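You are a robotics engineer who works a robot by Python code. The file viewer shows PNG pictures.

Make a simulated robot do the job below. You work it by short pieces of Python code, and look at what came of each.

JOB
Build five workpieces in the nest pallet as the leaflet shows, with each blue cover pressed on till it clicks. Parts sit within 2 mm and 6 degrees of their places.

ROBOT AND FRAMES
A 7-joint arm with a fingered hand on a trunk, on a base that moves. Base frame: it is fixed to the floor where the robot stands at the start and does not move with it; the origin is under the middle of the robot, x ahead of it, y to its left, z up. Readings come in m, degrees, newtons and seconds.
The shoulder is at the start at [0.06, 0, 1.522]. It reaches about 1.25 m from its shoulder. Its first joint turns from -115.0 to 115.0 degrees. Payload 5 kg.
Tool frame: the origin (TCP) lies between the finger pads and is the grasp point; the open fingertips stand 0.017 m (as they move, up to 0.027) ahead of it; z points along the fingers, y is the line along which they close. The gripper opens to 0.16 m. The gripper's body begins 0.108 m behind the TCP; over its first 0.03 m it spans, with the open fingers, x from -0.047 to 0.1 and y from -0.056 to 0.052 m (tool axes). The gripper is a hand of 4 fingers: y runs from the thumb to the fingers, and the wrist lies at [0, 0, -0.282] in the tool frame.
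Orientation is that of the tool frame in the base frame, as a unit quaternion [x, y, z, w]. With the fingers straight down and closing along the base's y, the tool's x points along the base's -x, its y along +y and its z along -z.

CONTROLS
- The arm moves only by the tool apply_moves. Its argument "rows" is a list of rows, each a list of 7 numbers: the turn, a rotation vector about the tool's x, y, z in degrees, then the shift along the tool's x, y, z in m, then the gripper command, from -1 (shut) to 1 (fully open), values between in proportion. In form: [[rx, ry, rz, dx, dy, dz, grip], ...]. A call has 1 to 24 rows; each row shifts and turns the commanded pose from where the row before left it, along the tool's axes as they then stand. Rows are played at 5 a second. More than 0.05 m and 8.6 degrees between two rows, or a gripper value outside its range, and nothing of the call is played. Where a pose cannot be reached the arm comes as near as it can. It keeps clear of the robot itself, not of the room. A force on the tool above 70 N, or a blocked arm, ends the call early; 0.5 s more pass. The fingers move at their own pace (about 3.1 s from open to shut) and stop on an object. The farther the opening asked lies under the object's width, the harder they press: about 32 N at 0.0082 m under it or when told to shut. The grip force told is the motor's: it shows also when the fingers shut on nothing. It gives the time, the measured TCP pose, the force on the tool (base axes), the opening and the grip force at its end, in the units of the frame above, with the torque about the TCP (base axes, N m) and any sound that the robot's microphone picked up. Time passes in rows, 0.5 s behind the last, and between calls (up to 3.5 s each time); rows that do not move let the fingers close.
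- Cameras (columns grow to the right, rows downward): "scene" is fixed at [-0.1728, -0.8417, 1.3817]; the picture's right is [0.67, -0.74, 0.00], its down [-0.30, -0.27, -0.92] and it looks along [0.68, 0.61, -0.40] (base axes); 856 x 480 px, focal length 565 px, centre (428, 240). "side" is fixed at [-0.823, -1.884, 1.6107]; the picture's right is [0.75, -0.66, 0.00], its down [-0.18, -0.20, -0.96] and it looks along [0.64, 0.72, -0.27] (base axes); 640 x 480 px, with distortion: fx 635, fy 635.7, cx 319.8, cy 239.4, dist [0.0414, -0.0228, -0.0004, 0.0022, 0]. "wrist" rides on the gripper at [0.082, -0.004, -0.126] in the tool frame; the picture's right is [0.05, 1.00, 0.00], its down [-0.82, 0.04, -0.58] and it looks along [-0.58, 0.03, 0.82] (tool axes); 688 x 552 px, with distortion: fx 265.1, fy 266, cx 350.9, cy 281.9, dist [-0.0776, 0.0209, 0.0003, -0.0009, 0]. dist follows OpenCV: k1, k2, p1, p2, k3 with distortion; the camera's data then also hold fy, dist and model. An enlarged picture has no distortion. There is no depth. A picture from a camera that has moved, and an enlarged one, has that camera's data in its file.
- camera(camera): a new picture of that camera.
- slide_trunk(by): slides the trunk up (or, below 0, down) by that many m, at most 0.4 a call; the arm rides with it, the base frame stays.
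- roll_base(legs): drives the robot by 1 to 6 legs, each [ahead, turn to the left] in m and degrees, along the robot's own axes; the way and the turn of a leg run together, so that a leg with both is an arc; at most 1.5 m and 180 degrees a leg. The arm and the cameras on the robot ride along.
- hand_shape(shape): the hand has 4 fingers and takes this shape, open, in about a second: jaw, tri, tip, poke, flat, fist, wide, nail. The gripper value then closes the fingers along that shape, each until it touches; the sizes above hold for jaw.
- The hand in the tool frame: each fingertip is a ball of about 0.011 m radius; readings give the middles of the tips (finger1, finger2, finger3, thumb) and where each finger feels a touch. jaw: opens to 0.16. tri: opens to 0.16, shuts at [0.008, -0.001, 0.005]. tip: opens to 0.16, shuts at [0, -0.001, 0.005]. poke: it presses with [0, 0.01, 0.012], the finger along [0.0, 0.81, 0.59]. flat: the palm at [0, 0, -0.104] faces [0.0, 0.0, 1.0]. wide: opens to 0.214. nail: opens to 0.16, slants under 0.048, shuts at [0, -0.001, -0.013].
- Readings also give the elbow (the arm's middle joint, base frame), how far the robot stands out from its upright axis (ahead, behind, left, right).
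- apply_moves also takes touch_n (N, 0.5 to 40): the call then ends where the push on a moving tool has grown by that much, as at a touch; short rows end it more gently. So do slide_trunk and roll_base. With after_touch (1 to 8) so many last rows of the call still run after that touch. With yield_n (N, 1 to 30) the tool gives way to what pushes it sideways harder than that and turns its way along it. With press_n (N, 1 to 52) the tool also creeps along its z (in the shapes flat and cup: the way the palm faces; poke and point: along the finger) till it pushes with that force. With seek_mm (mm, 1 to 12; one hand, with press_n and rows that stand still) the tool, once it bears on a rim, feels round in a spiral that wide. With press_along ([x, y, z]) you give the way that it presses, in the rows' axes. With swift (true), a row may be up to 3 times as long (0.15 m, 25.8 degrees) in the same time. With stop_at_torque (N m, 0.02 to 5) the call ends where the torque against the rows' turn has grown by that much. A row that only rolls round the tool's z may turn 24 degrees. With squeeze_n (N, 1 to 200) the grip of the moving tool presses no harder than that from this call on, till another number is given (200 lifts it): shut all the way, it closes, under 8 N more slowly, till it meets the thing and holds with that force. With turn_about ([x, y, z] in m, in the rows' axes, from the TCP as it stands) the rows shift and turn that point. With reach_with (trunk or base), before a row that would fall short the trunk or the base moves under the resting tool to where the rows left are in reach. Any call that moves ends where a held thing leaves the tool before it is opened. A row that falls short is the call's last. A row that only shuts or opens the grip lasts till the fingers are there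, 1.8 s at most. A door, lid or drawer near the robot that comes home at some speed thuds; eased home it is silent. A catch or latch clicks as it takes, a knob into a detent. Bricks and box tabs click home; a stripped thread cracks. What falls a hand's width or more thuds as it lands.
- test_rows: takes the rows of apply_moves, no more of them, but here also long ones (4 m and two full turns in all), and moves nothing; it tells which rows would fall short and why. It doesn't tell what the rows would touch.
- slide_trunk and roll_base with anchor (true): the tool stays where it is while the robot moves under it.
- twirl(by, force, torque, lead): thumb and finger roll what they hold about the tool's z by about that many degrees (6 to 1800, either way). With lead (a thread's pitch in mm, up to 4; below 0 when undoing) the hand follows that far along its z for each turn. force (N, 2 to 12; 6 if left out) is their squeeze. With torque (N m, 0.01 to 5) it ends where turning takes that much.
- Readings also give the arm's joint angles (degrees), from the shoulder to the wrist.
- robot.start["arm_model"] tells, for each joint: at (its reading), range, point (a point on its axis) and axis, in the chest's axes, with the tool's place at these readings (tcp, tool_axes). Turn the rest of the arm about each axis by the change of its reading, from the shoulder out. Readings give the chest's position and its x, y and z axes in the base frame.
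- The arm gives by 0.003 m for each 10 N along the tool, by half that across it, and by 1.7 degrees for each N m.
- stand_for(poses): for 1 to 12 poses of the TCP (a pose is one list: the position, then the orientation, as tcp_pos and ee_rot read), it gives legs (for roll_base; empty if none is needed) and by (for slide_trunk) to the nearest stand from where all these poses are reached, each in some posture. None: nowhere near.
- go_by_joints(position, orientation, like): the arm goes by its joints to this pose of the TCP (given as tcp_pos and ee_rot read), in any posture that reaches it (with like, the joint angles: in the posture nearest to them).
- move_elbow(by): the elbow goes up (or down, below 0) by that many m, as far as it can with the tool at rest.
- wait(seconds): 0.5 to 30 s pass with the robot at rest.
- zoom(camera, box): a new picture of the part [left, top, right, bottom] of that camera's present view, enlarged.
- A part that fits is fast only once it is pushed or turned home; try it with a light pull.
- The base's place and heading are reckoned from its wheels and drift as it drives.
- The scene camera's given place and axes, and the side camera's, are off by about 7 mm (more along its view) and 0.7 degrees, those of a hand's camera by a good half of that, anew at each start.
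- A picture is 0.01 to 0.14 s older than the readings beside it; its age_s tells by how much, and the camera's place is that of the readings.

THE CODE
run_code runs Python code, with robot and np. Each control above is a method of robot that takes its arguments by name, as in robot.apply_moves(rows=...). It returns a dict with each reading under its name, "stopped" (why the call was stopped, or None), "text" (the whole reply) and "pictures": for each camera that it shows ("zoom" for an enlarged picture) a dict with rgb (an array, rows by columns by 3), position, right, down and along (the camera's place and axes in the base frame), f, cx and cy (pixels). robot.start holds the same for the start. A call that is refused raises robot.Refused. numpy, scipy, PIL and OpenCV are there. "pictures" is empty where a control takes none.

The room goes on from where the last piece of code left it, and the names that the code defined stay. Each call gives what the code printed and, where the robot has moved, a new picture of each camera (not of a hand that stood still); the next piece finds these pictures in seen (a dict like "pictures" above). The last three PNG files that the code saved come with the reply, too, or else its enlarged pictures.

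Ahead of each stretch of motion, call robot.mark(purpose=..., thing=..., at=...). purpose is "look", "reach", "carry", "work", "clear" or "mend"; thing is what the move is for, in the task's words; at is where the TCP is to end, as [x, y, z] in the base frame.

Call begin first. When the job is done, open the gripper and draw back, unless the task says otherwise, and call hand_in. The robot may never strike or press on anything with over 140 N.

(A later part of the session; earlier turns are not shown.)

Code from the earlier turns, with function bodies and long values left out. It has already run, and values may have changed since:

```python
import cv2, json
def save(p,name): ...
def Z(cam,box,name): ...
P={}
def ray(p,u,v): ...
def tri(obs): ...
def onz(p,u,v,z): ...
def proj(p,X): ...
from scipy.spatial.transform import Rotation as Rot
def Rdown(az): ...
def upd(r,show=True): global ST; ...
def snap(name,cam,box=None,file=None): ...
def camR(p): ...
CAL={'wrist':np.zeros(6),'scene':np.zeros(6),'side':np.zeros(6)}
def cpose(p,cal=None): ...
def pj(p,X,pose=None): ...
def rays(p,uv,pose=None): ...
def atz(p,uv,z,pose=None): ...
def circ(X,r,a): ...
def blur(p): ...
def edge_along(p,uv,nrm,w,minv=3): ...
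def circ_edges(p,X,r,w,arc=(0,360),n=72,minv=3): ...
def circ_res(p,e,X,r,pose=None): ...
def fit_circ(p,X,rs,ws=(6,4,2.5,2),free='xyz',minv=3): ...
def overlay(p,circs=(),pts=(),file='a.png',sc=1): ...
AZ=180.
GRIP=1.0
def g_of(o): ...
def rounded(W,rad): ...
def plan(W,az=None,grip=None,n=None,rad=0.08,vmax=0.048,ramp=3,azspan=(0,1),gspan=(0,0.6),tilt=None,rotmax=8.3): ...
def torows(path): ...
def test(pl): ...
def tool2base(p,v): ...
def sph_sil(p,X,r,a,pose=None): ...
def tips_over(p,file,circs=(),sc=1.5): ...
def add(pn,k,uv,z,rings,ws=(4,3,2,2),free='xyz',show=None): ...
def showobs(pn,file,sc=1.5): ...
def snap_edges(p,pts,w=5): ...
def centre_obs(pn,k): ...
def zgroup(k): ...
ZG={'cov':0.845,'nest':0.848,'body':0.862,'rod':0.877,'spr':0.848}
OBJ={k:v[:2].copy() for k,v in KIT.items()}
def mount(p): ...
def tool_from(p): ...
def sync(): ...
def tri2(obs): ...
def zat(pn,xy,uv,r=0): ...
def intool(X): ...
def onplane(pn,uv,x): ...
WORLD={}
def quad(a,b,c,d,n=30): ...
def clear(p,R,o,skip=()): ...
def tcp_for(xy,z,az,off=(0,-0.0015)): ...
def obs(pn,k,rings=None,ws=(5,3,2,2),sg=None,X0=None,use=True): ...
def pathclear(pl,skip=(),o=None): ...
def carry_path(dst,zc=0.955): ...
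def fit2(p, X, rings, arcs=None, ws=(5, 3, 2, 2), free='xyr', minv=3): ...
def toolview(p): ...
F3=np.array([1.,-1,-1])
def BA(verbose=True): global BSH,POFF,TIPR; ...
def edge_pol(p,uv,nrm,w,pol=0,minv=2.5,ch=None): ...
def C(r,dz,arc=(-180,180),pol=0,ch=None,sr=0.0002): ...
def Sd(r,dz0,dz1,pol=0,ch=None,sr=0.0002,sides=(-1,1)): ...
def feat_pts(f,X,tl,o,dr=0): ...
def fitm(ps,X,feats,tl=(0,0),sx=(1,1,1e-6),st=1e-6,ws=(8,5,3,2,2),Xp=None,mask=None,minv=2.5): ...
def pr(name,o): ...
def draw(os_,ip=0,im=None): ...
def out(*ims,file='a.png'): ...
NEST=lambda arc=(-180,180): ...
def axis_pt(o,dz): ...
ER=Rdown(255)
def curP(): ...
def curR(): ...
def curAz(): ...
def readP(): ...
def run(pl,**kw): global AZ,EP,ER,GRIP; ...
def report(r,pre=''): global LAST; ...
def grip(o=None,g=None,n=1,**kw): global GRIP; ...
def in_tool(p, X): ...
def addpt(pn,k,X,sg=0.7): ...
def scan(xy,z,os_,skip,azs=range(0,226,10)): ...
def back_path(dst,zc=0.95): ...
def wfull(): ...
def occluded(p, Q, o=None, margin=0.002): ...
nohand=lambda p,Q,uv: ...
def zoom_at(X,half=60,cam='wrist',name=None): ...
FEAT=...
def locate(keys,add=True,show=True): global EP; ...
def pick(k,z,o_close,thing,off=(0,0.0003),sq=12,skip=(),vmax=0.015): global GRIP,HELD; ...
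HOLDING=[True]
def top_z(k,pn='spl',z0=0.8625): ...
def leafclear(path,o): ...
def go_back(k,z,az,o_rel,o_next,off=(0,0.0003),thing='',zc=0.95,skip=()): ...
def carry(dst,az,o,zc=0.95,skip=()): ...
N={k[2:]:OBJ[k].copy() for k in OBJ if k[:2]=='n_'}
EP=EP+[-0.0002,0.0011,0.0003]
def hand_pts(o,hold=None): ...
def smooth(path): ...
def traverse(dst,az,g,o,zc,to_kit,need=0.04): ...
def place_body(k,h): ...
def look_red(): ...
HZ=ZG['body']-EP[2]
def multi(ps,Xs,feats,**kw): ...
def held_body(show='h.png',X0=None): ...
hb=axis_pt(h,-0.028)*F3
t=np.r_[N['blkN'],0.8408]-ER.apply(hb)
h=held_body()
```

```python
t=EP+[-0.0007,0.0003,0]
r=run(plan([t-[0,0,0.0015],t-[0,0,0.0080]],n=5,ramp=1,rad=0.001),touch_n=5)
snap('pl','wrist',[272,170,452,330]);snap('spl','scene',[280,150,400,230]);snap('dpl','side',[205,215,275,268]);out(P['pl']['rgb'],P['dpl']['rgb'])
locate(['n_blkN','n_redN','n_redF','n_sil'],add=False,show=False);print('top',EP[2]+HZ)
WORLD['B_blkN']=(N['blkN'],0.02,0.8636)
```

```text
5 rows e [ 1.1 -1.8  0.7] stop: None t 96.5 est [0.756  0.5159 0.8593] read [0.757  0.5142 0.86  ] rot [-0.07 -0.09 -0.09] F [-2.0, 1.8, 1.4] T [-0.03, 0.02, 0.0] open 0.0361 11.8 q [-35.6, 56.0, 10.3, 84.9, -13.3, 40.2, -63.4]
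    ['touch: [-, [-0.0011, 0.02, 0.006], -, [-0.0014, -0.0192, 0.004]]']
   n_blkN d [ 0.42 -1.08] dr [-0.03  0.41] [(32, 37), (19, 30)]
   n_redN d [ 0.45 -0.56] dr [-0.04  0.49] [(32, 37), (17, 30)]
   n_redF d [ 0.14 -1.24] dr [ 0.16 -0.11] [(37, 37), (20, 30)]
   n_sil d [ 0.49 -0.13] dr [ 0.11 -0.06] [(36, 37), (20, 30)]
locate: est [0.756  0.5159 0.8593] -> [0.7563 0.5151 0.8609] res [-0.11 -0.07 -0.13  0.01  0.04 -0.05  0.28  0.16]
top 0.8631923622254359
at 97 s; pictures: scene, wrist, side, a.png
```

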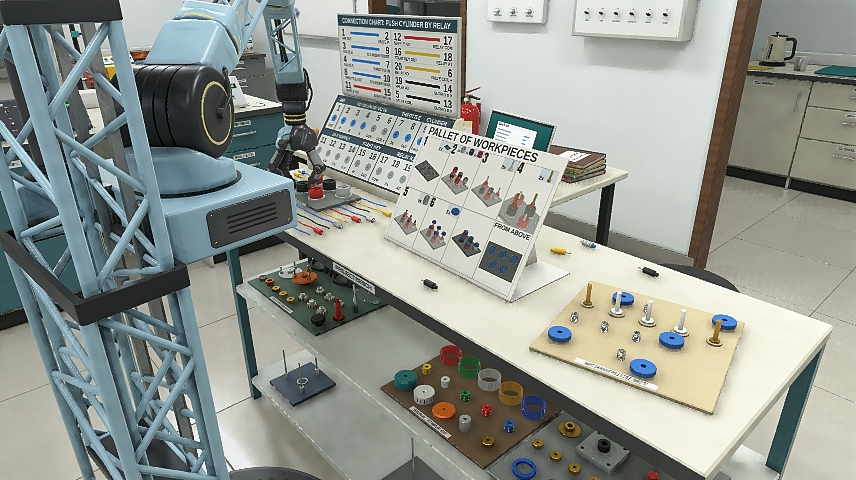

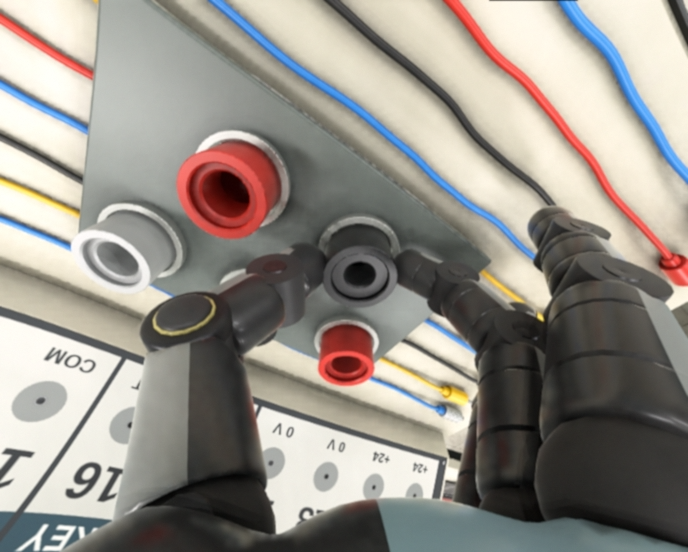

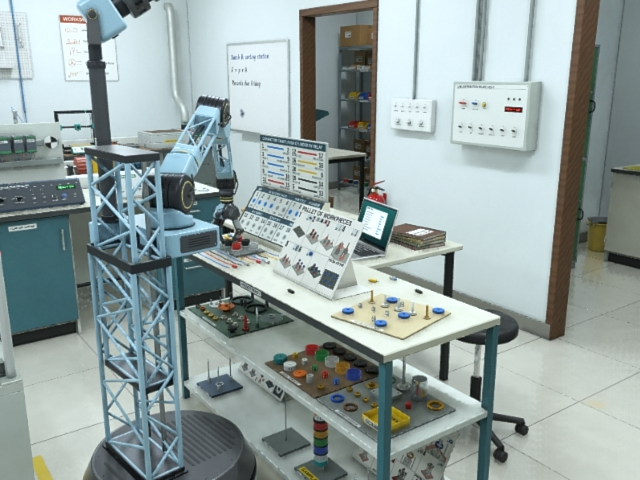

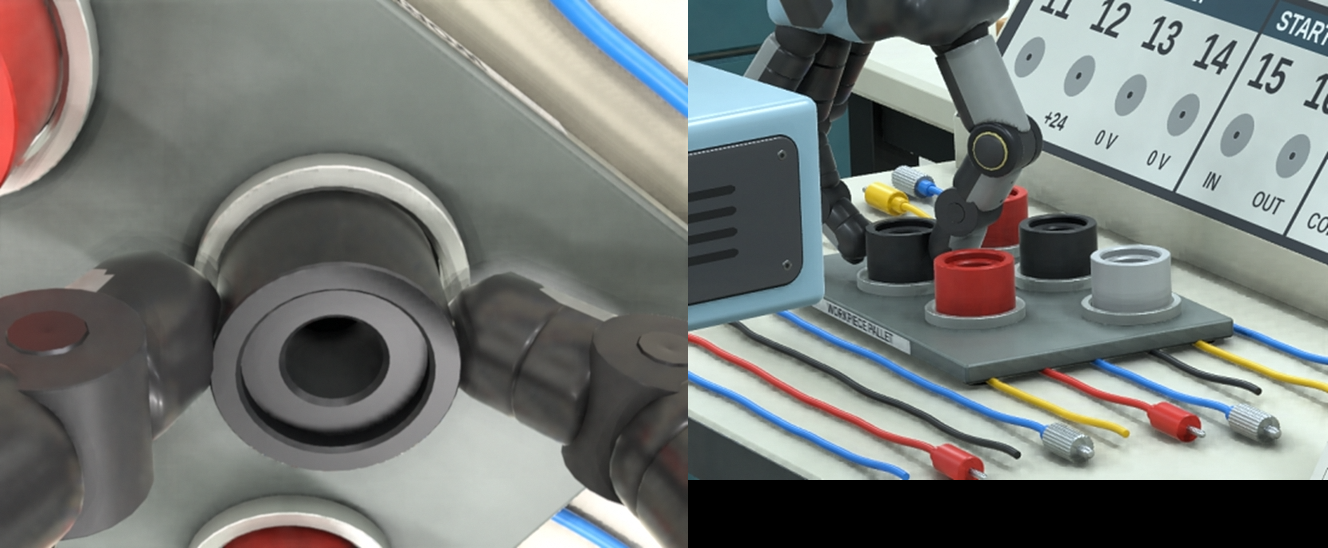

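```python
BA(False)
print({c:(np.round(CAL[c][:3]*1000,1),np.round(np.degrees(CAL[c][3:]),2)) for c in CAL},ZG)
def fixed(pn):
    p=P[pn]
    if p['cam']!='wrist': return p
    d=POFF[tuple(np.round(p['tcp'],4))];Q=Rot.from_rotvec(d[3:]).as_matrix();q=dict(p);blur(p);q['g']=p['g']
    q['position']=p['tcp']+Q@(np.array(p['position'])-p['tcp'])+d[:3];q['right'],q['down'],q['along']=(Q@camR(p)).T;return q
views={'br1':['v43_br1','v135_br1'],'w1':['v43_w1','sc_a'],'w2':['v43_w2','v135_w2','w2_top'],'w3':['v43_w3','v135_w3','w3_side','w2b'],'br2':['v43_br2','v135_br2','br2_side','w2b']}
ims=[]
for k,vs in views.items():
    rh=0.0105 if k[0]=='w' else 0.007
    F=[C(0.0038,-0.0012,(100,260)),Sd(0.0038,-0.003,-0.022),C(rh,-0.0395,(-110,110))]
    F[0]['sr']=F[1]['sr']=F[2]['sr']=0.001
    o=fitm([fixed(v) for v in vs],np.r_[OBJ[k],0.8743],F,sx=(1,1,1),ws=(14,9,5,3,2));pr(k,o)
    ims.append(cv2.resize(draw(o,0),None,fx=0.6,fy=0.6,interpolation=cv2.INTER_AREA))
    if k in('w3','br2'): out(draw(o,1),draw(o,2),file=k+'.png')
out(*ims[:4])
```

```text
{'wrist': (array([-5.2, -0.1,  8.3]), array([0.22, 0.22, 0.17])), 'scene': (array([-3.2, -3.6, -5. ]), array([-0.24, -0.34,  0.54])), 'side': (array([ 1.9, -2. ,  0.5]), array([0.84, 0.25, 0.22]))} {'cov': np.float64(0.8407155210645174), 'nest': np.float64(0.8394497321681237), 'body': np.float64(0.8578625738893576), 'rod': 0.877, 'spr': 0.848, 'B': 0.8625}
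br1 X [ 720.37 -433.57  874.56] tilt [-0. -0.] dr [0.13 0.11 0.61] sd [0.04 0.02 0.06] [0. 0.] [(20, 20), (28, 28), (44, 55), (9, 20), (28, 28), (46, 55)]
w1 X [ 727.29 -489.09  874.69] tilt [ 0. -0.] dr [0.15 0.03 0.15] sd [0.05 0.05 0.07] [0. 0.] [(20, 20), (27, 28), (54, 55), (16, 20), (15, 28), (55, 55)]
w2 X [ 734.17 -544.68  874.72] tilt [-0. -0.] dr [0.13 0.18 0.17] sd [0.03 0.02 0.05] [0. 0.] [(11, 20), (21, 28), (54, 55), (12, 20), (28, 28), (50, 55), (20, 20), (28, 28), (53, 55)]
w3 X [ 740.99 -600.34  874.69] tilt [-0.  0.] dr [0.1  0.14 0.19] sd [0.02 0.03 0.05] [0. 0.] [(9, 20), (23, 28), (54, 55), (10, 20), (28, 28), (53, 55), (20, 20), (19, 28), (54, 55), (20, 20), (17, 28), (55, 55)]
br2 X [ 747.83 -655.92  874.55] tilt [-0.  0.] dr [0.13 0.11 0.65] sd [0.02 0.04 0.05] [0. 0.] [(8, 20), (28, 28), (54, 55), (11, 20), (28, 28), (52, 55), (20, 20), (28, 28), (48, 55), (19, 20), (28, 28), (46, 55)]
at 97 s; pictures: w3.png, br2.png, a.png
```

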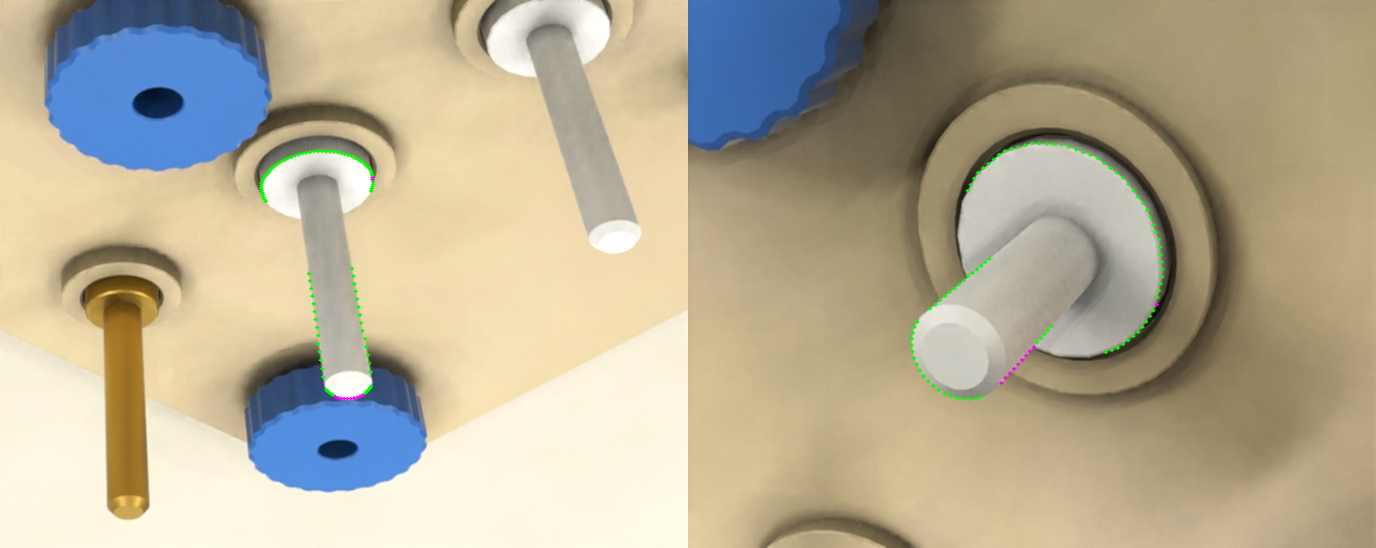

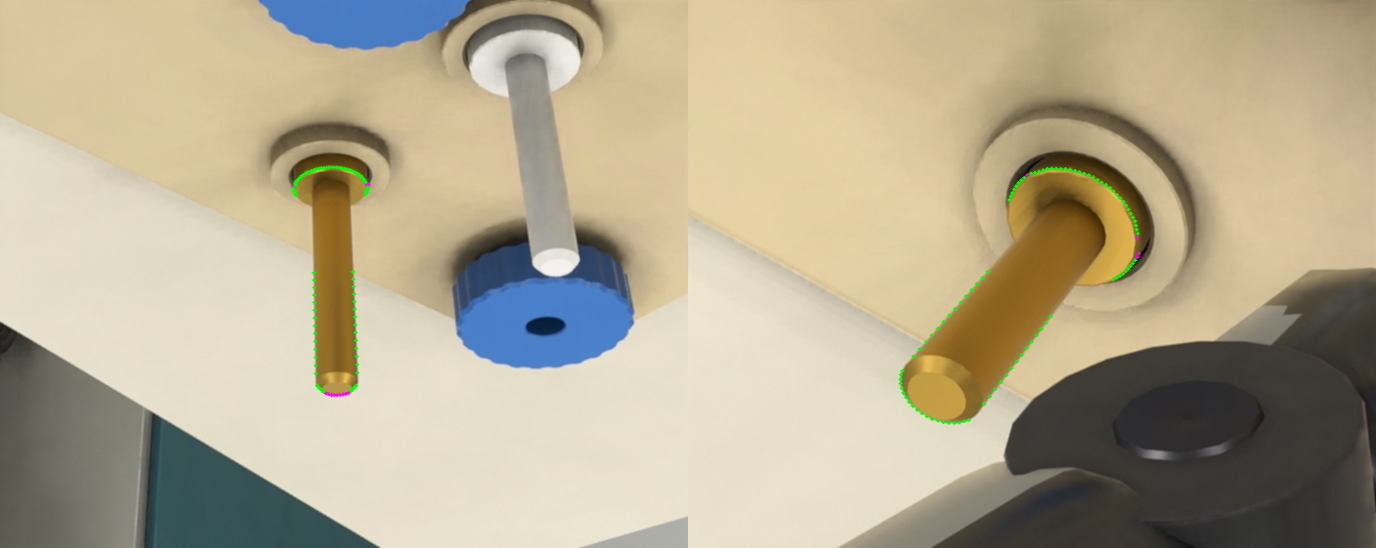

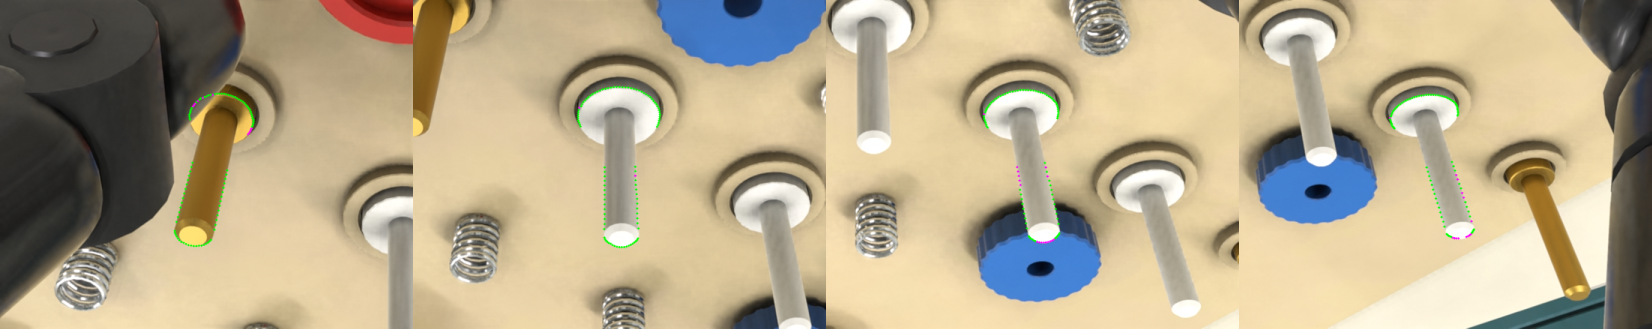

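```python
for k,xy in {'br1':(720.37,-433.57),'w1':(727.29,-489.09),'w2':(734.17,-544.68),'w3':(740.99,-600.34),'br2':(747.83,-655.92)}.items():
    OBJ[k]=np.array(xy)/1000;WORLD[k]=(OBJ[k],0.004,0.8747)
ZG['rod']=0.8747
sv={'sp1':['v135_sp1','sc_a'],'sp2':['v43_sp2','sc_b','w2a'],'sp3':['v43_sp3','v135_sp3','w2f','sc_b'],'sp4':['v43_sp4','v135_sp4','sc_b','w3b'],'sp5':['v43_sp5','v135_sp5','spr_top']}
ims=[]
for k,vs in sv.items():
    F=[C(0.0069,0,(100,260),sr=0.0005),Sd(0.0069,-0.002,-0.013,sr=0.0005),C(0.0069,-0.0143,(-70,70),sr=0.0005)]
    o=fitm([fixed(v) for v in vs],np.r_[OBJ[k]+[-0.0006,-0.0005],0.8445],F,sx=(1,1,1),ws=(10,7,5,3,2));pr(k,o)
    ims.append(draw(o,1 if k in('sp3','sp4','sp5') else 0)[150:400,220:470]);OBJ[k]=o['X'][:2];WORLD[k]=(OBJ[k],0.007,0.845)
out(*ims)
def onplane2(p,uv,t,R,x=0):
    o,d=rays(p,uv);o=R.inv().apply(o-t);d=R.inv().apply(d[0]);return o+d*(x-o[0])/d[0]
t=np.array([0.6712,-0.6634,0.8535])+POFF[(0.6712,-0.6634,0.8535)][:3]
for n,uv in [('f nail',(297,251)),('t nail',(528,310)),('f ball bottom',(312,244)),('t ball',(505,297))]: print(n,onplane2(P['s4'],uv,t,Rdown(195)))
out(cv2.resize(P['s4']['rgb'][140:340,220:620],None,fx=3,fy=3,interpolation=cv2.INTER_CUBIC),file='b.png')
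q=fixed('v43_sp2')
for k,pn in [('sil','w3a'),('blk2','w8a')]:
    q=fixed(pn) if tuple(np.round(P[pn]['tcp'],4)) in POFF else P[pn]
    for dz in (-0.003,-0.004,-0.005):
        rb=0.011 if k=='sil' else 0.008
        o=fitm(q,np.r_[OBJ[k],ZG['body']+dz-0.001],[C(rb,0,pol=-1,sr=0.002)],ws=(6,4,2));print(k,dz,np.round((o['X'][:2]-OBJ[k])*1000,2),np.round((rb+o['dr'])*1000,2),o['n'])
```

```text
sp1 X [ 656.95 -441.02  841.51] tilt [ 0. -0.] dr [-1.38 -0.65 -0.74] sd [0.18 0.05 0.17] [0. 0.] [(16, 40), (16, 28), (23, 35), (20, 40), (17, 28), (29, 35)]
sp2 X [ 661.81 -497.51  843.53] tilt [-0. -0.] dr [-1.73 -0.63 -2.35] sd [0.06 0.05 0.12] [0. 0.] [(23, 40), (18, 28), (19, 35), (40, 40), (19, 28), (7, 35), (27, 40), (18, 28), (26, 35)]
sp3 X [ 668.88 -552.79  843.37] tilt [-0.  0.] dr [-1.58 -0.83 -1.56] sd [0.03 0.03 0.09] [0. 0.] [(13, 40), (14, 28), (20, 35), (35, 40), (15, 28), (19, 35), (24, 40), (14, 28), (20, 35), (36, 40), (12, 28), (14, 35)]
sp4 X [ 601.34 -556.32  843.31] tilt [0. 0.] dr [-1.49 -0.64 -1.87] sd [0.04 0.04 0.09] [0. 0.] [(17, 40), (14, 28), (8, 35), (28, 40), (12, 28), (15, 35), (31, 40), (19, 28), (21, 35), (22, 40), (10, 28), (13, 35)]
sp5 X [ 773.09 -528.42  842.78] tilt [ 0. -0.] dr [-0.56 -0.47 -0.81] sd [0.03 0.02 0.05] [0. 0.] [(15, 40), (20, 28), (8, 35), (30, 40), (11, 28), (30, 35), (28, 40), (15, 28), (13, 35)]
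f nail [0.     0.0274 0.0201]
t nail [ 0.    -0.036  0.021]
f ball bottom [0.     0.0238 0.0164]
t ball [ 0.     -0.0294  0.0185]
sil -0.003 [-0.17 -0.01] [10.86] [(72, 90)]
sil -0.004 [0.41 0.21] [10.95] [(72, 90)]
sil -0.005 [0.99 0.43] [11.04] [(72, 90)]
blk2 -0.003 [0.47 0.03] [8.89] [(90, 90)]
blk2 -0.004 [ 0.07 -0.01] [8.17] [(69, 90)]
blk2 -0.005 [ 0.58 -0.04] [8.21] [(73, 90)]
at 97 s; pictures: a.png, b.png
```

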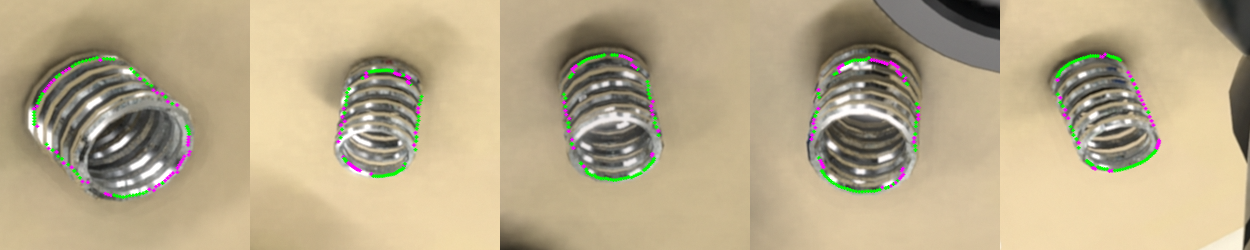

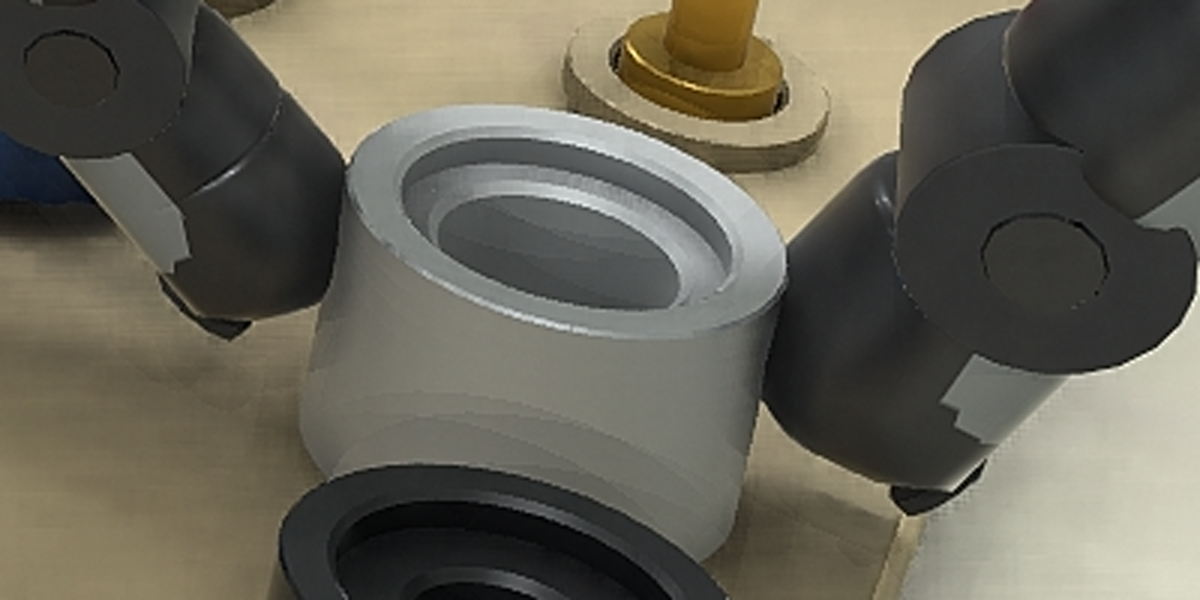

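```python
N={k[2:]:OBJ[k].copy() for k in OBJ if k[:2]=='n_'}
for k in N: WORLD['ring_'+k]=(N[k],0.025,0.8395);WORLD['B_'+k]=(N[k],0.02,0.8636);OBJ['B_'+k]=N[k].copy()
for k in ['cov1','cov2','cov3','cov4','cov5']: WORLD[k]=(OBJ[k].copy(),0.02,0.8408)
HOLDING[0]=True
print(N)
for k in ['w3','w2','w1']: scan(OBJ[k],0.875,(0.024,0.008),[k],range(20,221,10))
W0=dict(WORLD)
for k in ['sil','redN','redF','blkF','blkN']:
    scan(N[k],0.884,(0.022,0.008),['B_'+k,'ring_'+k],range(120,291,10));WORLD['R_'+k]=(N[k],0.004,0.884)
WORLD.clear();WORLD.update(W0)
```

```text
{'redF': array([0.8307, 0.5463]), 'blkF': array([0.8212, 0.4707]), 'sil': array([0.8116, 0.3949]), 'blkN': array([0.7583, 0.517 ]), 'redN': array([0.7489, 0.4415])}
w3 20:10 30:14 40:15 50:16 60:13 70:13 80:13 90:13 100:13 110:13 120:13 130:15 140:15 150:15 160:5 170:-3 180:7 190:8 200:-1 210:0 220:15
w2 20:-1 30:0 40:15 50:16 60:17 70:21 80:19 90:17 100:16 110:15 120:15 130:16 140:18 150:20 160:5 170:-3 180:7 190:8 200:-1 210:0 220:15
w1 20:-1 30:0 40:15 50:23 60:20 70:18 80:16 90:15 100:15 110:15 120:16 130:17 140:19 150:20 160:15 170:11 180:9 190:8 200:10 210:14 220:15
B_sil 120:18 130:18 140:9 150:5 160:5 170:9 180:6 190:3 200:6 210:5 220:3 230:8 240:6 250:5 260:6 270:11 280:22 290:34
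B_redN 120:5 130:4 140:6 150:5 160:3 170:9 180:7 190:5 200:6 210:13 220:23 230:24 240:24 250:26 260:28 270:27 280:25 290:24
B_redF 120:15 130:21 140:28 150:26 160:23 170:22 180:22 190:24 200:27 210:29 220:33 230:36 240:29 250:17 260:8 270:5 280:5 290:9
B_blkF 120:16 130:18 140:9 150:5 160:5 170:9 180:7 190:5 200:6 210:5 220:5 230:8 240:6 250:5 260:5 270:4 280:5 290:9
B_blkN 120:6 130:3 140:6 150:13 160:23 170:22 180:22 190:24 200:27 210:28 220:25 230:24 240:24 250:26 260:28 270:27 280:25 290:24
at 97 s; pictures: none, as the robot has not moved
```

```python
EP=EP+[0.0002,-0.0005,-0.0008]
r=go_back('w3',0.887,140,0.054,0.026,off=(0,-0.0003),thing='white piston',skip=['B_blkN','w3'],zc=0.95)
FEAT['rod']=[C(0.00393,-0.0012,(110,250)),Sd(0.00395,-0.003,-0.024)]
def feats_rod(k): return FEAT['rod']+[C(0.01067 if k[0]=='w' else 0.00762,-0.0395,(-110,110))]
locate(['cov1','cov2','cov3','cov4','cov5'])
def see_rod(k,half=65):
    pn=zoom_at(np.r_[OBJ[k],0.855],half);p=P[pn];sh=tool_from(p)[0]-EP
    o=fitm(p,np.r_[OBJ[k],0.8747]+sh,feats_rod(k),sx=(1,1,0.0003),st=0.004,ws=(10,6,3,2),mask=nohand);pr(k,o)
    v=in_tool(p,o['X']);print('rod top in tool',np.round(v*1000,2),'vs map',np.round(ER.inv().apply(np.r_[OBJ[k],0.8747]-EP)*1000,2));out(draw(o),file='h.png');return v
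v=see_rod('w3');snap('s','scene',[630,260,750,350],'c.png');snap('dpl','side',[205,215,275,268],'d.png');
```

```text
grip stop: None t 98.2 est [0.7565 0.5146 0.8601] read [0.7569 0.5131 0.86  ] rot [ 0.04 -0.1   0.06] F [-0.6, 0.5, 0.3] T [0.0, 0.0, 0.02] open 0.0553 0.1 q [-35.6, 56.0, 10.3, 84.9, -13.3, 40.2, -63.4]
    ['mean force: [-0.47, 0.71, 0.72]']
    tips [[0.0307, 0.1242, -0.0138], [-0.0001, 0.0374, 0.0059], [-0.0299, 0.123, -0.0135], [0.0003, -0.0388, 0.0038]]
path 1.327 via [0.66, 0.13] [0.53, -0.45] (0.18, 0.82) fixture clearance 0.043
clearance (np.float64(8.3), 'ring_blkN')
24 rows swift e [ 0.1 -3.   0.3] stop: None t 103.5 est [ 0.7412 -0.6031  0.8873] read [ 0.7412 -0.6031  0.8873] rot [-0.1   0.09 -0.11] F [-0.3, 0.3, 0.1] T [-0.01, 0.03, -0.02] open 0.0244 0.1 q [29.0, 63.2, -33.5, 74.4, 37.9, 53.5, -120.6]
   cov3 d [ 0.84 -0.02] dr [0.17] [(38, 45)]
   cov4 d [1.2  0.35] dr [0.17] [(45, 45)]
   cov5 d [ 1.11 -0.13] dr [0.13] [(45, 45)]
locate: est [ 0.7412 -0.6031  0.8873] -> [ 0.7407 -0.6033  0.8869] res [-0.02 -0.01  0.12  0.02 -0.07  0.01]
w3 X [ 741.77 -600.15  875.15] tilt [-0.  0.] dr [ 0.   -0.02 -0.01] sd [0.17 0.11 0.29] [0.1 0.2] [(17, 17), (26, 28), (55, 55)]
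rod top in tool [ 1.68  2.47 12.24] vs map [ 1.64  2.44 12.23]
at 104 s; pictures: scene, wrist, side, h.png, c.png, d.png
```

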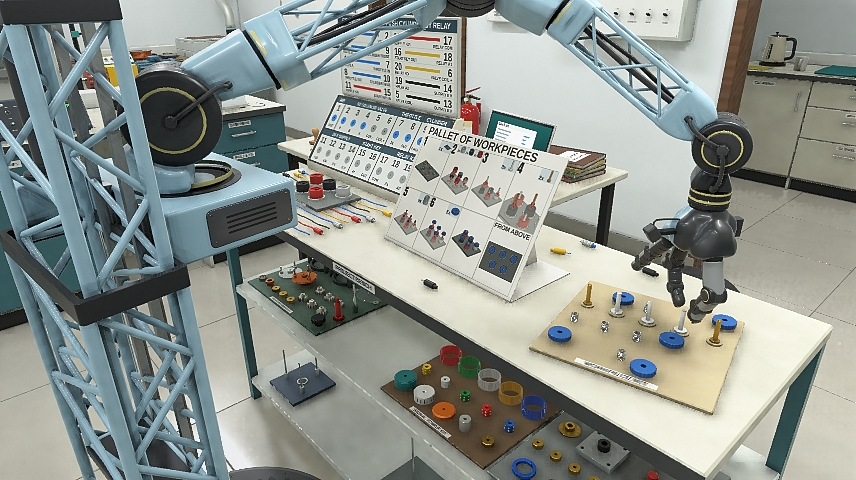

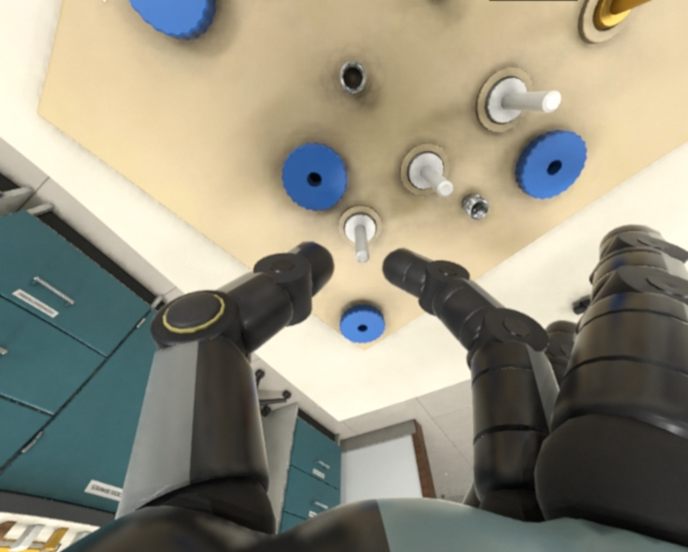

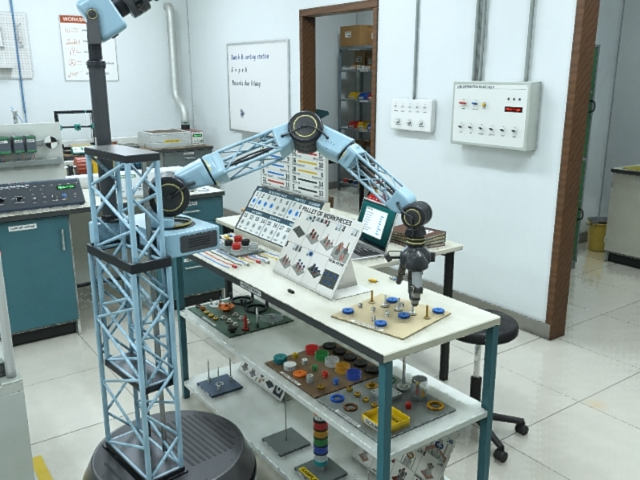

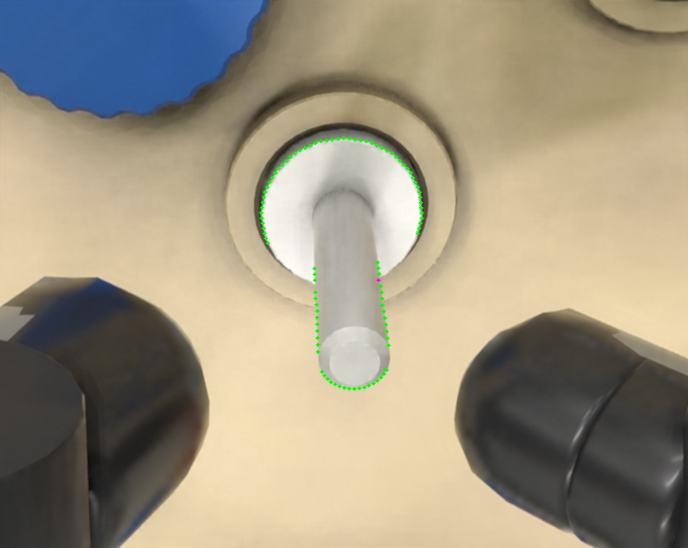

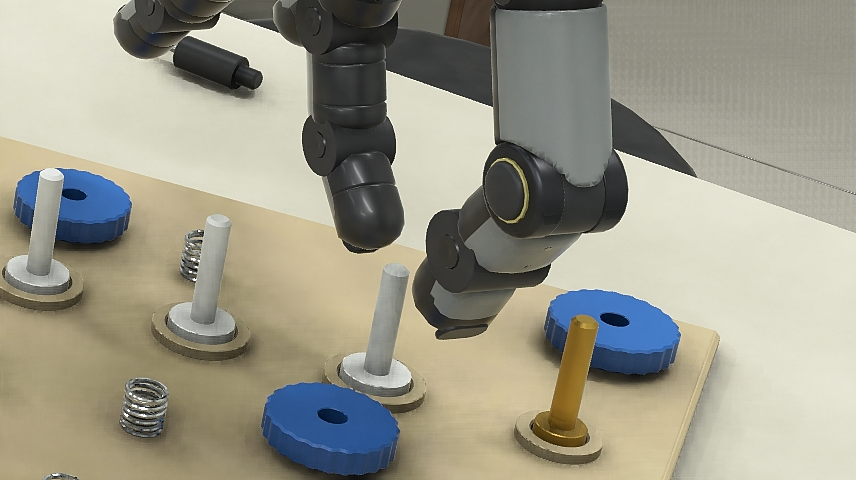

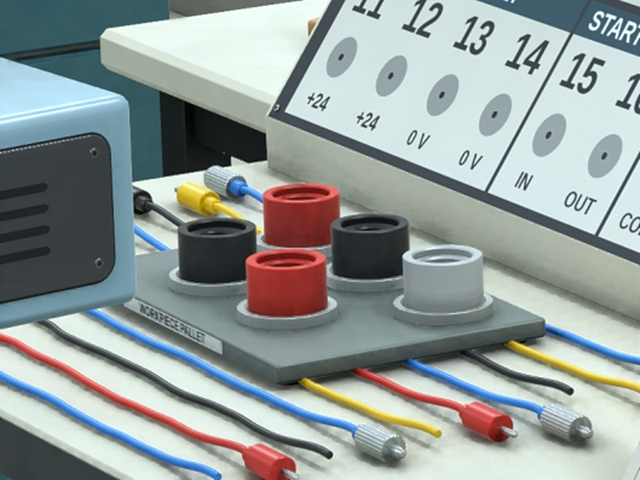

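```python
t=tcp_for(OBJ['w3'],0.8745,140,(0,-0.0003));print(t-EP)
robot.mark(purpose='reach',thing='white piston',at=t.tolist())
r=run(plan([t+[0,0,0.006],t],n=4,ramp=1,rad=0.004,grip=g_of(0.018)))
locate(['cov1','cov2','cov3','cov4','cov5'],show=False);v=see_rod('w3');print(r['fingertips'])
```

```text
[ 0.0005  0.0032 -0.0124]
4 rows e [ 1.  -0.4 -0.2] stop: None t 104.8 est [ 0.7413 -0.6002  0.8745] read [ 0.7422 -0.6005  0.8743] rot [-0.08  0.02 -0.18] F [-0.3, 0.0, -0.4] T [0.04, 0.01, 0.03] open 0.017 0.1 q [29.0, 63.9, -32.9, 74.5, 38.1, 52.5, -120.6]
   cov3 d [0.36 0.39] dr [0.18] [(37, 45)]
   cov4 d [0.3 0.3] dr [0.15] [(45, 45)]
   cov5 d [0.33 0.49] dr [0.12] [(43, 45)]
locate: est [ 0.7413 -0.6002  0.8745] -> [ 0.7419 -0.6002  0.8742] res [-0.04 -0.03 -0.03  0.    0.04  0.03]
w3 X [ 741.36 -599.9   874.55] tilt [-0.1  0.1] dr [-0.02 -0.01 -0.01] sd [0.17 0.12 0.29] [0.1 0.2] [(17, 17), (28, 28), (55, 55)]
rod top in tool [ 0.68 -0.7  -0.48] vs map [ 0.6  -0.73 -0.48]
[[0.0296, 0.1238, -0.0141], [0.0003, 0.0195, 0.0062], [-0.0305, 0.124, -0.0148], [-0.0005, -0.021, 0.0037]]
at 105 s; pictures: scene, wrist, side, h.png
```

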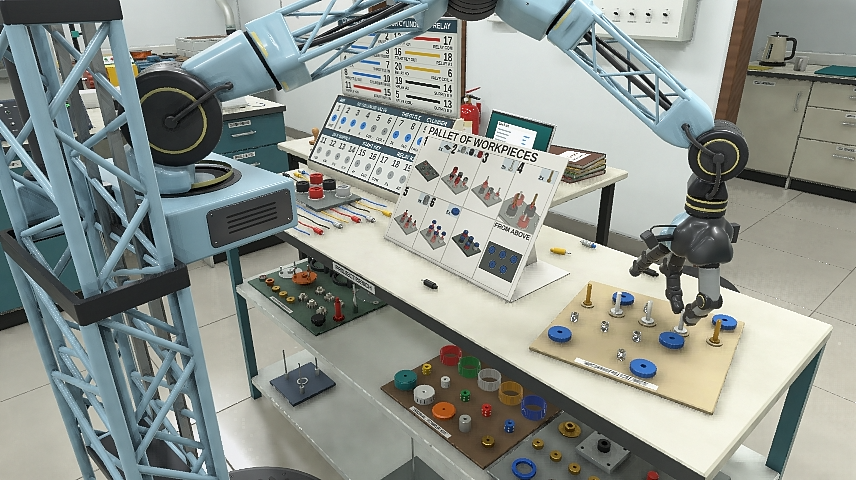

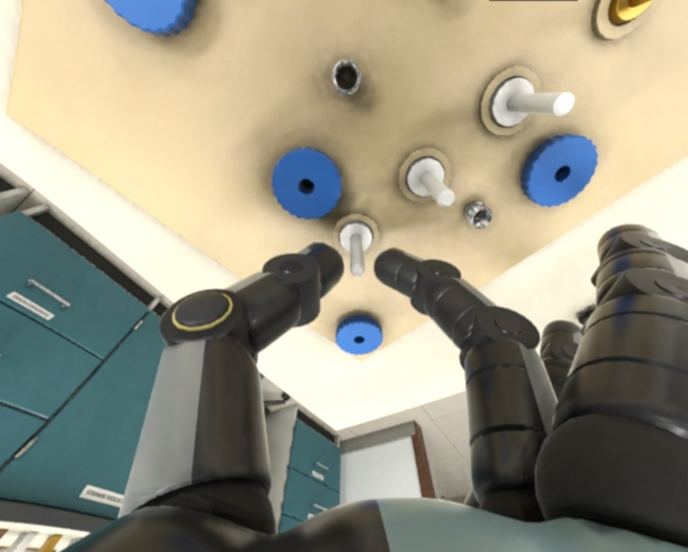

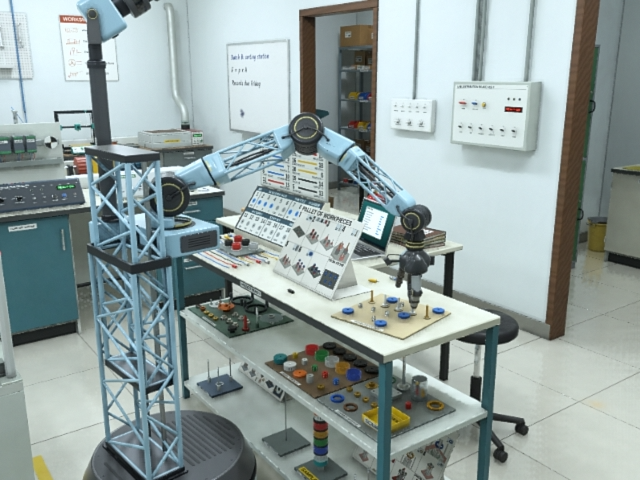

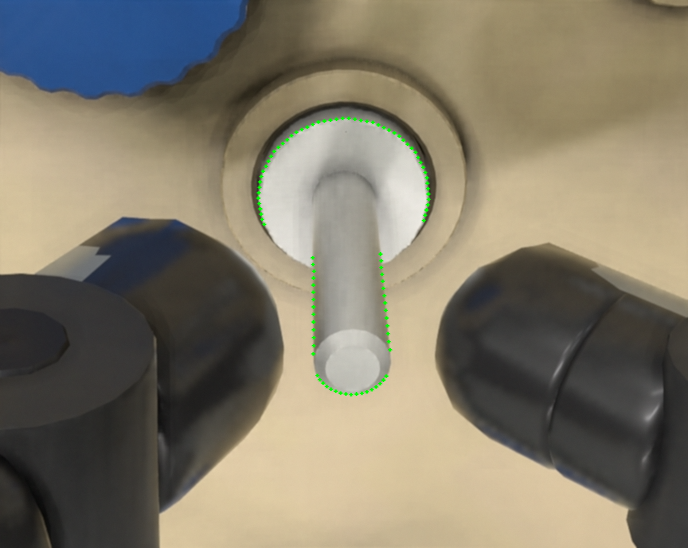

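```python
def close_at(dxy,sq,o=0.0):
    t=EP+ER.apply([dxy[0],dxy[1],0])
    path=([(t,ER,GRIP)] if np.hypot(*dxy)>0.00025 else [])+[(t if np.hypot(*dxy)>0.00025 else EP.copy(),ER,g_of(o))]
    r=run((path,AZ),squeeze_n=sq);print('    tips',r['fingertips']);return r
r=close_at((0.0004,-0.0007),5);HELD='white piston';WORLD.pop('w3')
locate(['cov1','cov2','cov3','cov4','cov5'],show=False)
def held_rod(kind,HZ,file='h.png',X0=None):
    snap('hb','wrist',[298,195,418,300]);q=toolview(P['hb']);rh=0.01067 if kind=='w' else 0.00762
    F=[C(0.00393,-0.0012,(125,235)),C(0.0027,0,sr=0.0003),Sd(0.00395,-0.016,-0.026),C(rh,-0.0395,(-110,-70)),C(rh,-0.0395,(70,110)),C(rh,-0.0445,(-60,60))]
    os_=[fitm(q,[x,0,HZ],F,tl=(0,t),sx=(1,1,0.0003),st=0.1,ws=(7,4,3,2),minv=1.5) for x in (-0.001,0,0.001) for t in (-0.03,0,0.03)]
    h=max(os_,key=lambda o:sum(a for a,b in o['n']));pr('held',h);print('   foot in tool',np.round(axis_pt(h,-0.045)*F3*1000,2))
    out(draw(h),file=file);return h
HZ=0.8747-EP[2];h=held_rod('w',HZ);snap('s','scene',[630,260,750,350],'c.png');
```

```text
2 rows e [-1.3  0.7 -0.3] stop: None t 106.3 est [ 0.7411 -0.6004  0.8742] read [ 0.7398 -0.5998  0.874 ] rot [-0.06 -0.01 -0.18] F [0.1, -0.3, 1.0] T [0.01, 0.0, -0.02] open 0.0039 4.3 q [29.1, 63.8, -32.9, 74.7, 38.1, 52.4, -120.7]
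    ['touch: [-, [0.0006, 0.0037, 0.0063], -, [-0.0011, -0.0046, 0.003]]']
    tips [[0.0299, 0.1153, -0.0082], [0.0001, 0.0119, 0.0065], [-0.0309, 0.1177, -0.0097], [0.0003, -0.0148, 0.004]]
   cov3 d [-0.7   0.82] dr [0.16] [(38, 45)]
   cov4 d [-0.89  0.6 ] dr [0.14] [(45, 45)]
   cov5 d [-0.81  0.88] dr [0.12] [(45, 45)]
locate: est [ 0.7411 -0.6004  0.8742] -> [ 0.7406 -0.6001  0.874 ] res [ 0.01  0.01 -0.06 -0.03  0.08  0.  ]
held X [-0.72 -0.05  0.66] tilt [ 0.5 -0.5] dr [-0.06  0.15 -0.05 -0.03  0.03  0.04] sd [0.2  0.04 0.3 ] [0.1 0.3] [(13, 13), (30, 45), (24, 28), (10, 10), (10, 10), (22, 30)]
   foot in tool [-0.31 -0.37 44.33]
at 106 s; pictures: scene, wrist, side, h.png, c.png
```

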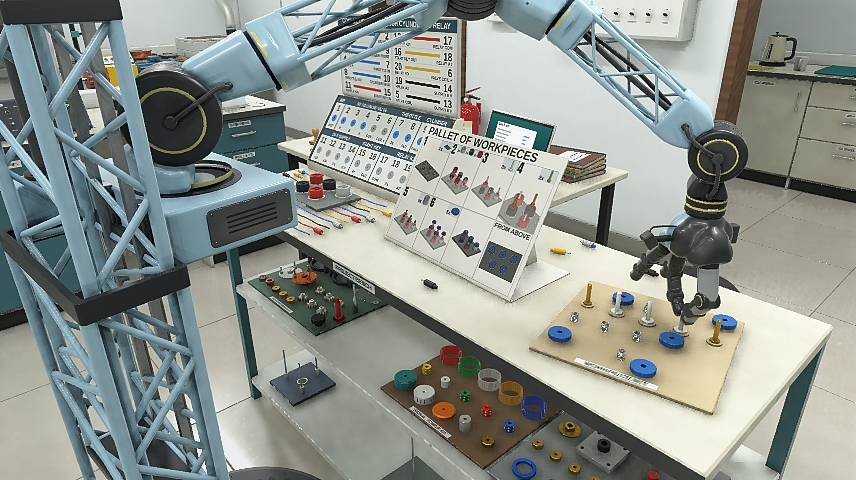

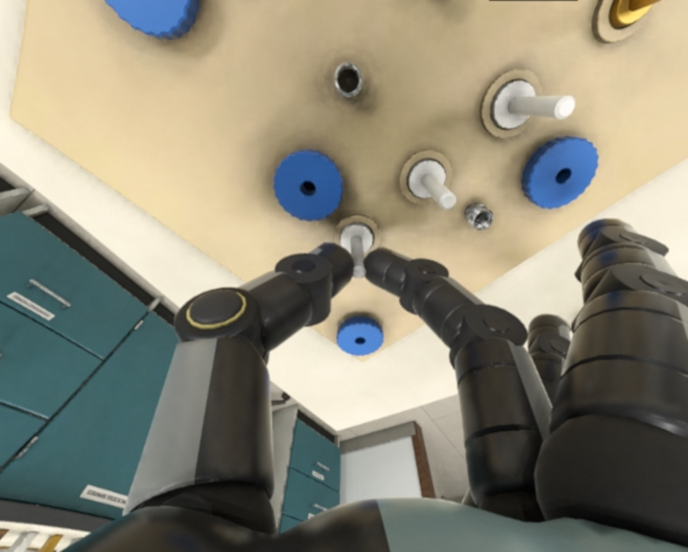

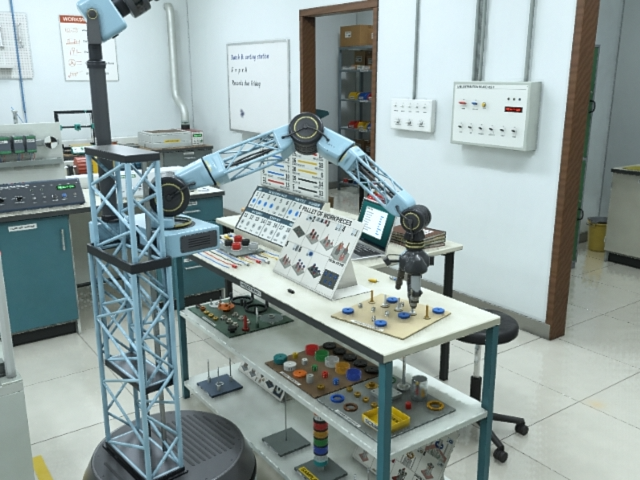

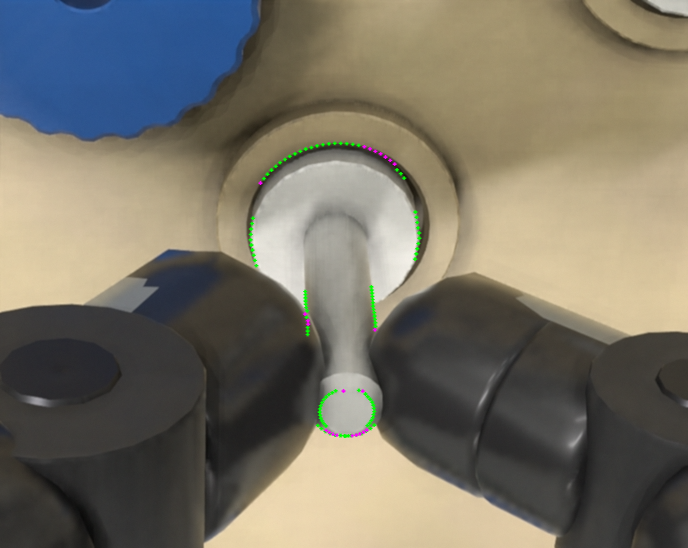

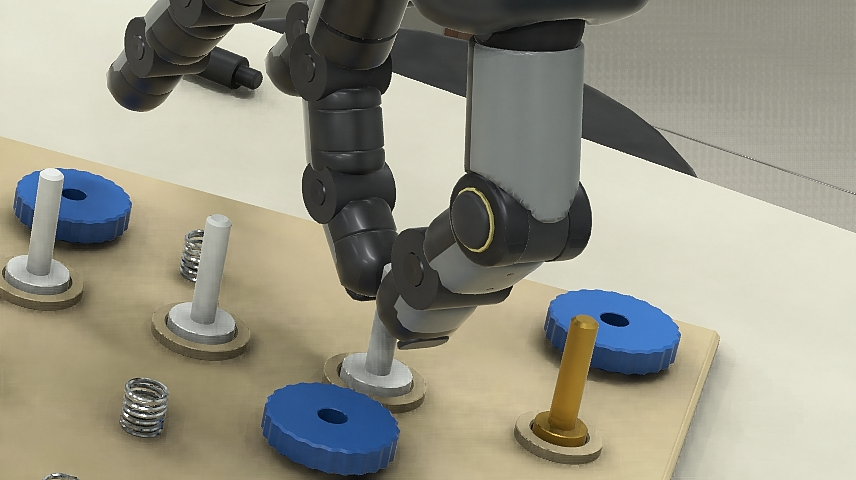

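```python
r=carry(tcp_for(N['sil'],0.912,282,(-0.0003,-0.0003)),282,0.008,zc=0.96)
wfull();h=held_rod('w',HZ);snap('spl','scene',[280,150,400,230],'c.png');
```

```text
path 1.174 via [0.59, -0.45] [0.66, 0.13] (0.15, 0.65) fixture clearance 0.0456
clearance (np.float64(17.3), 'cov4')
24 rows swift e [ 1.2  1.9 -1.3] stop: None t 111.5 est [0.8126 0.3964 0.9107] read [0.8126 0.3965 0.9107] rot [0.18 0.04 0.23] F [-0.3, 0.2, -0.5] T [0.0, 0.02, 0.02] open 0.004 5.2 q [-17.2, 51.3, 22.6, 91.0, -26.3, 42.9, -140.3]
    ['touch: [-, [0.0, 0.0038, 0.006], -, [-0.0015, -0.0047, 0.004]]']
    tips [[0.0304, 0.0994, 0.0017], [0.0001, 0.0119, 0.0065], [-0.0291, 0.0995, 0.0017], [0.0006, -0.0141, 0.0041]]
held X [-0.95 -0.62  0.67] tilt [2.3 2.4] dr [-0.21  0.18 -0.21  0.15 -0.    0.1 ] sd [0.2  0.05 0.3 ] [0.1 0.3] [(13, 13), (27, 45), (16, 28), (1, 10), (3, 10), (7, 30)]
   foot in tool [-2.81 -1.16 44.26]
at 111 s; pictures: scene, wrist, side, h.png, c.png
```

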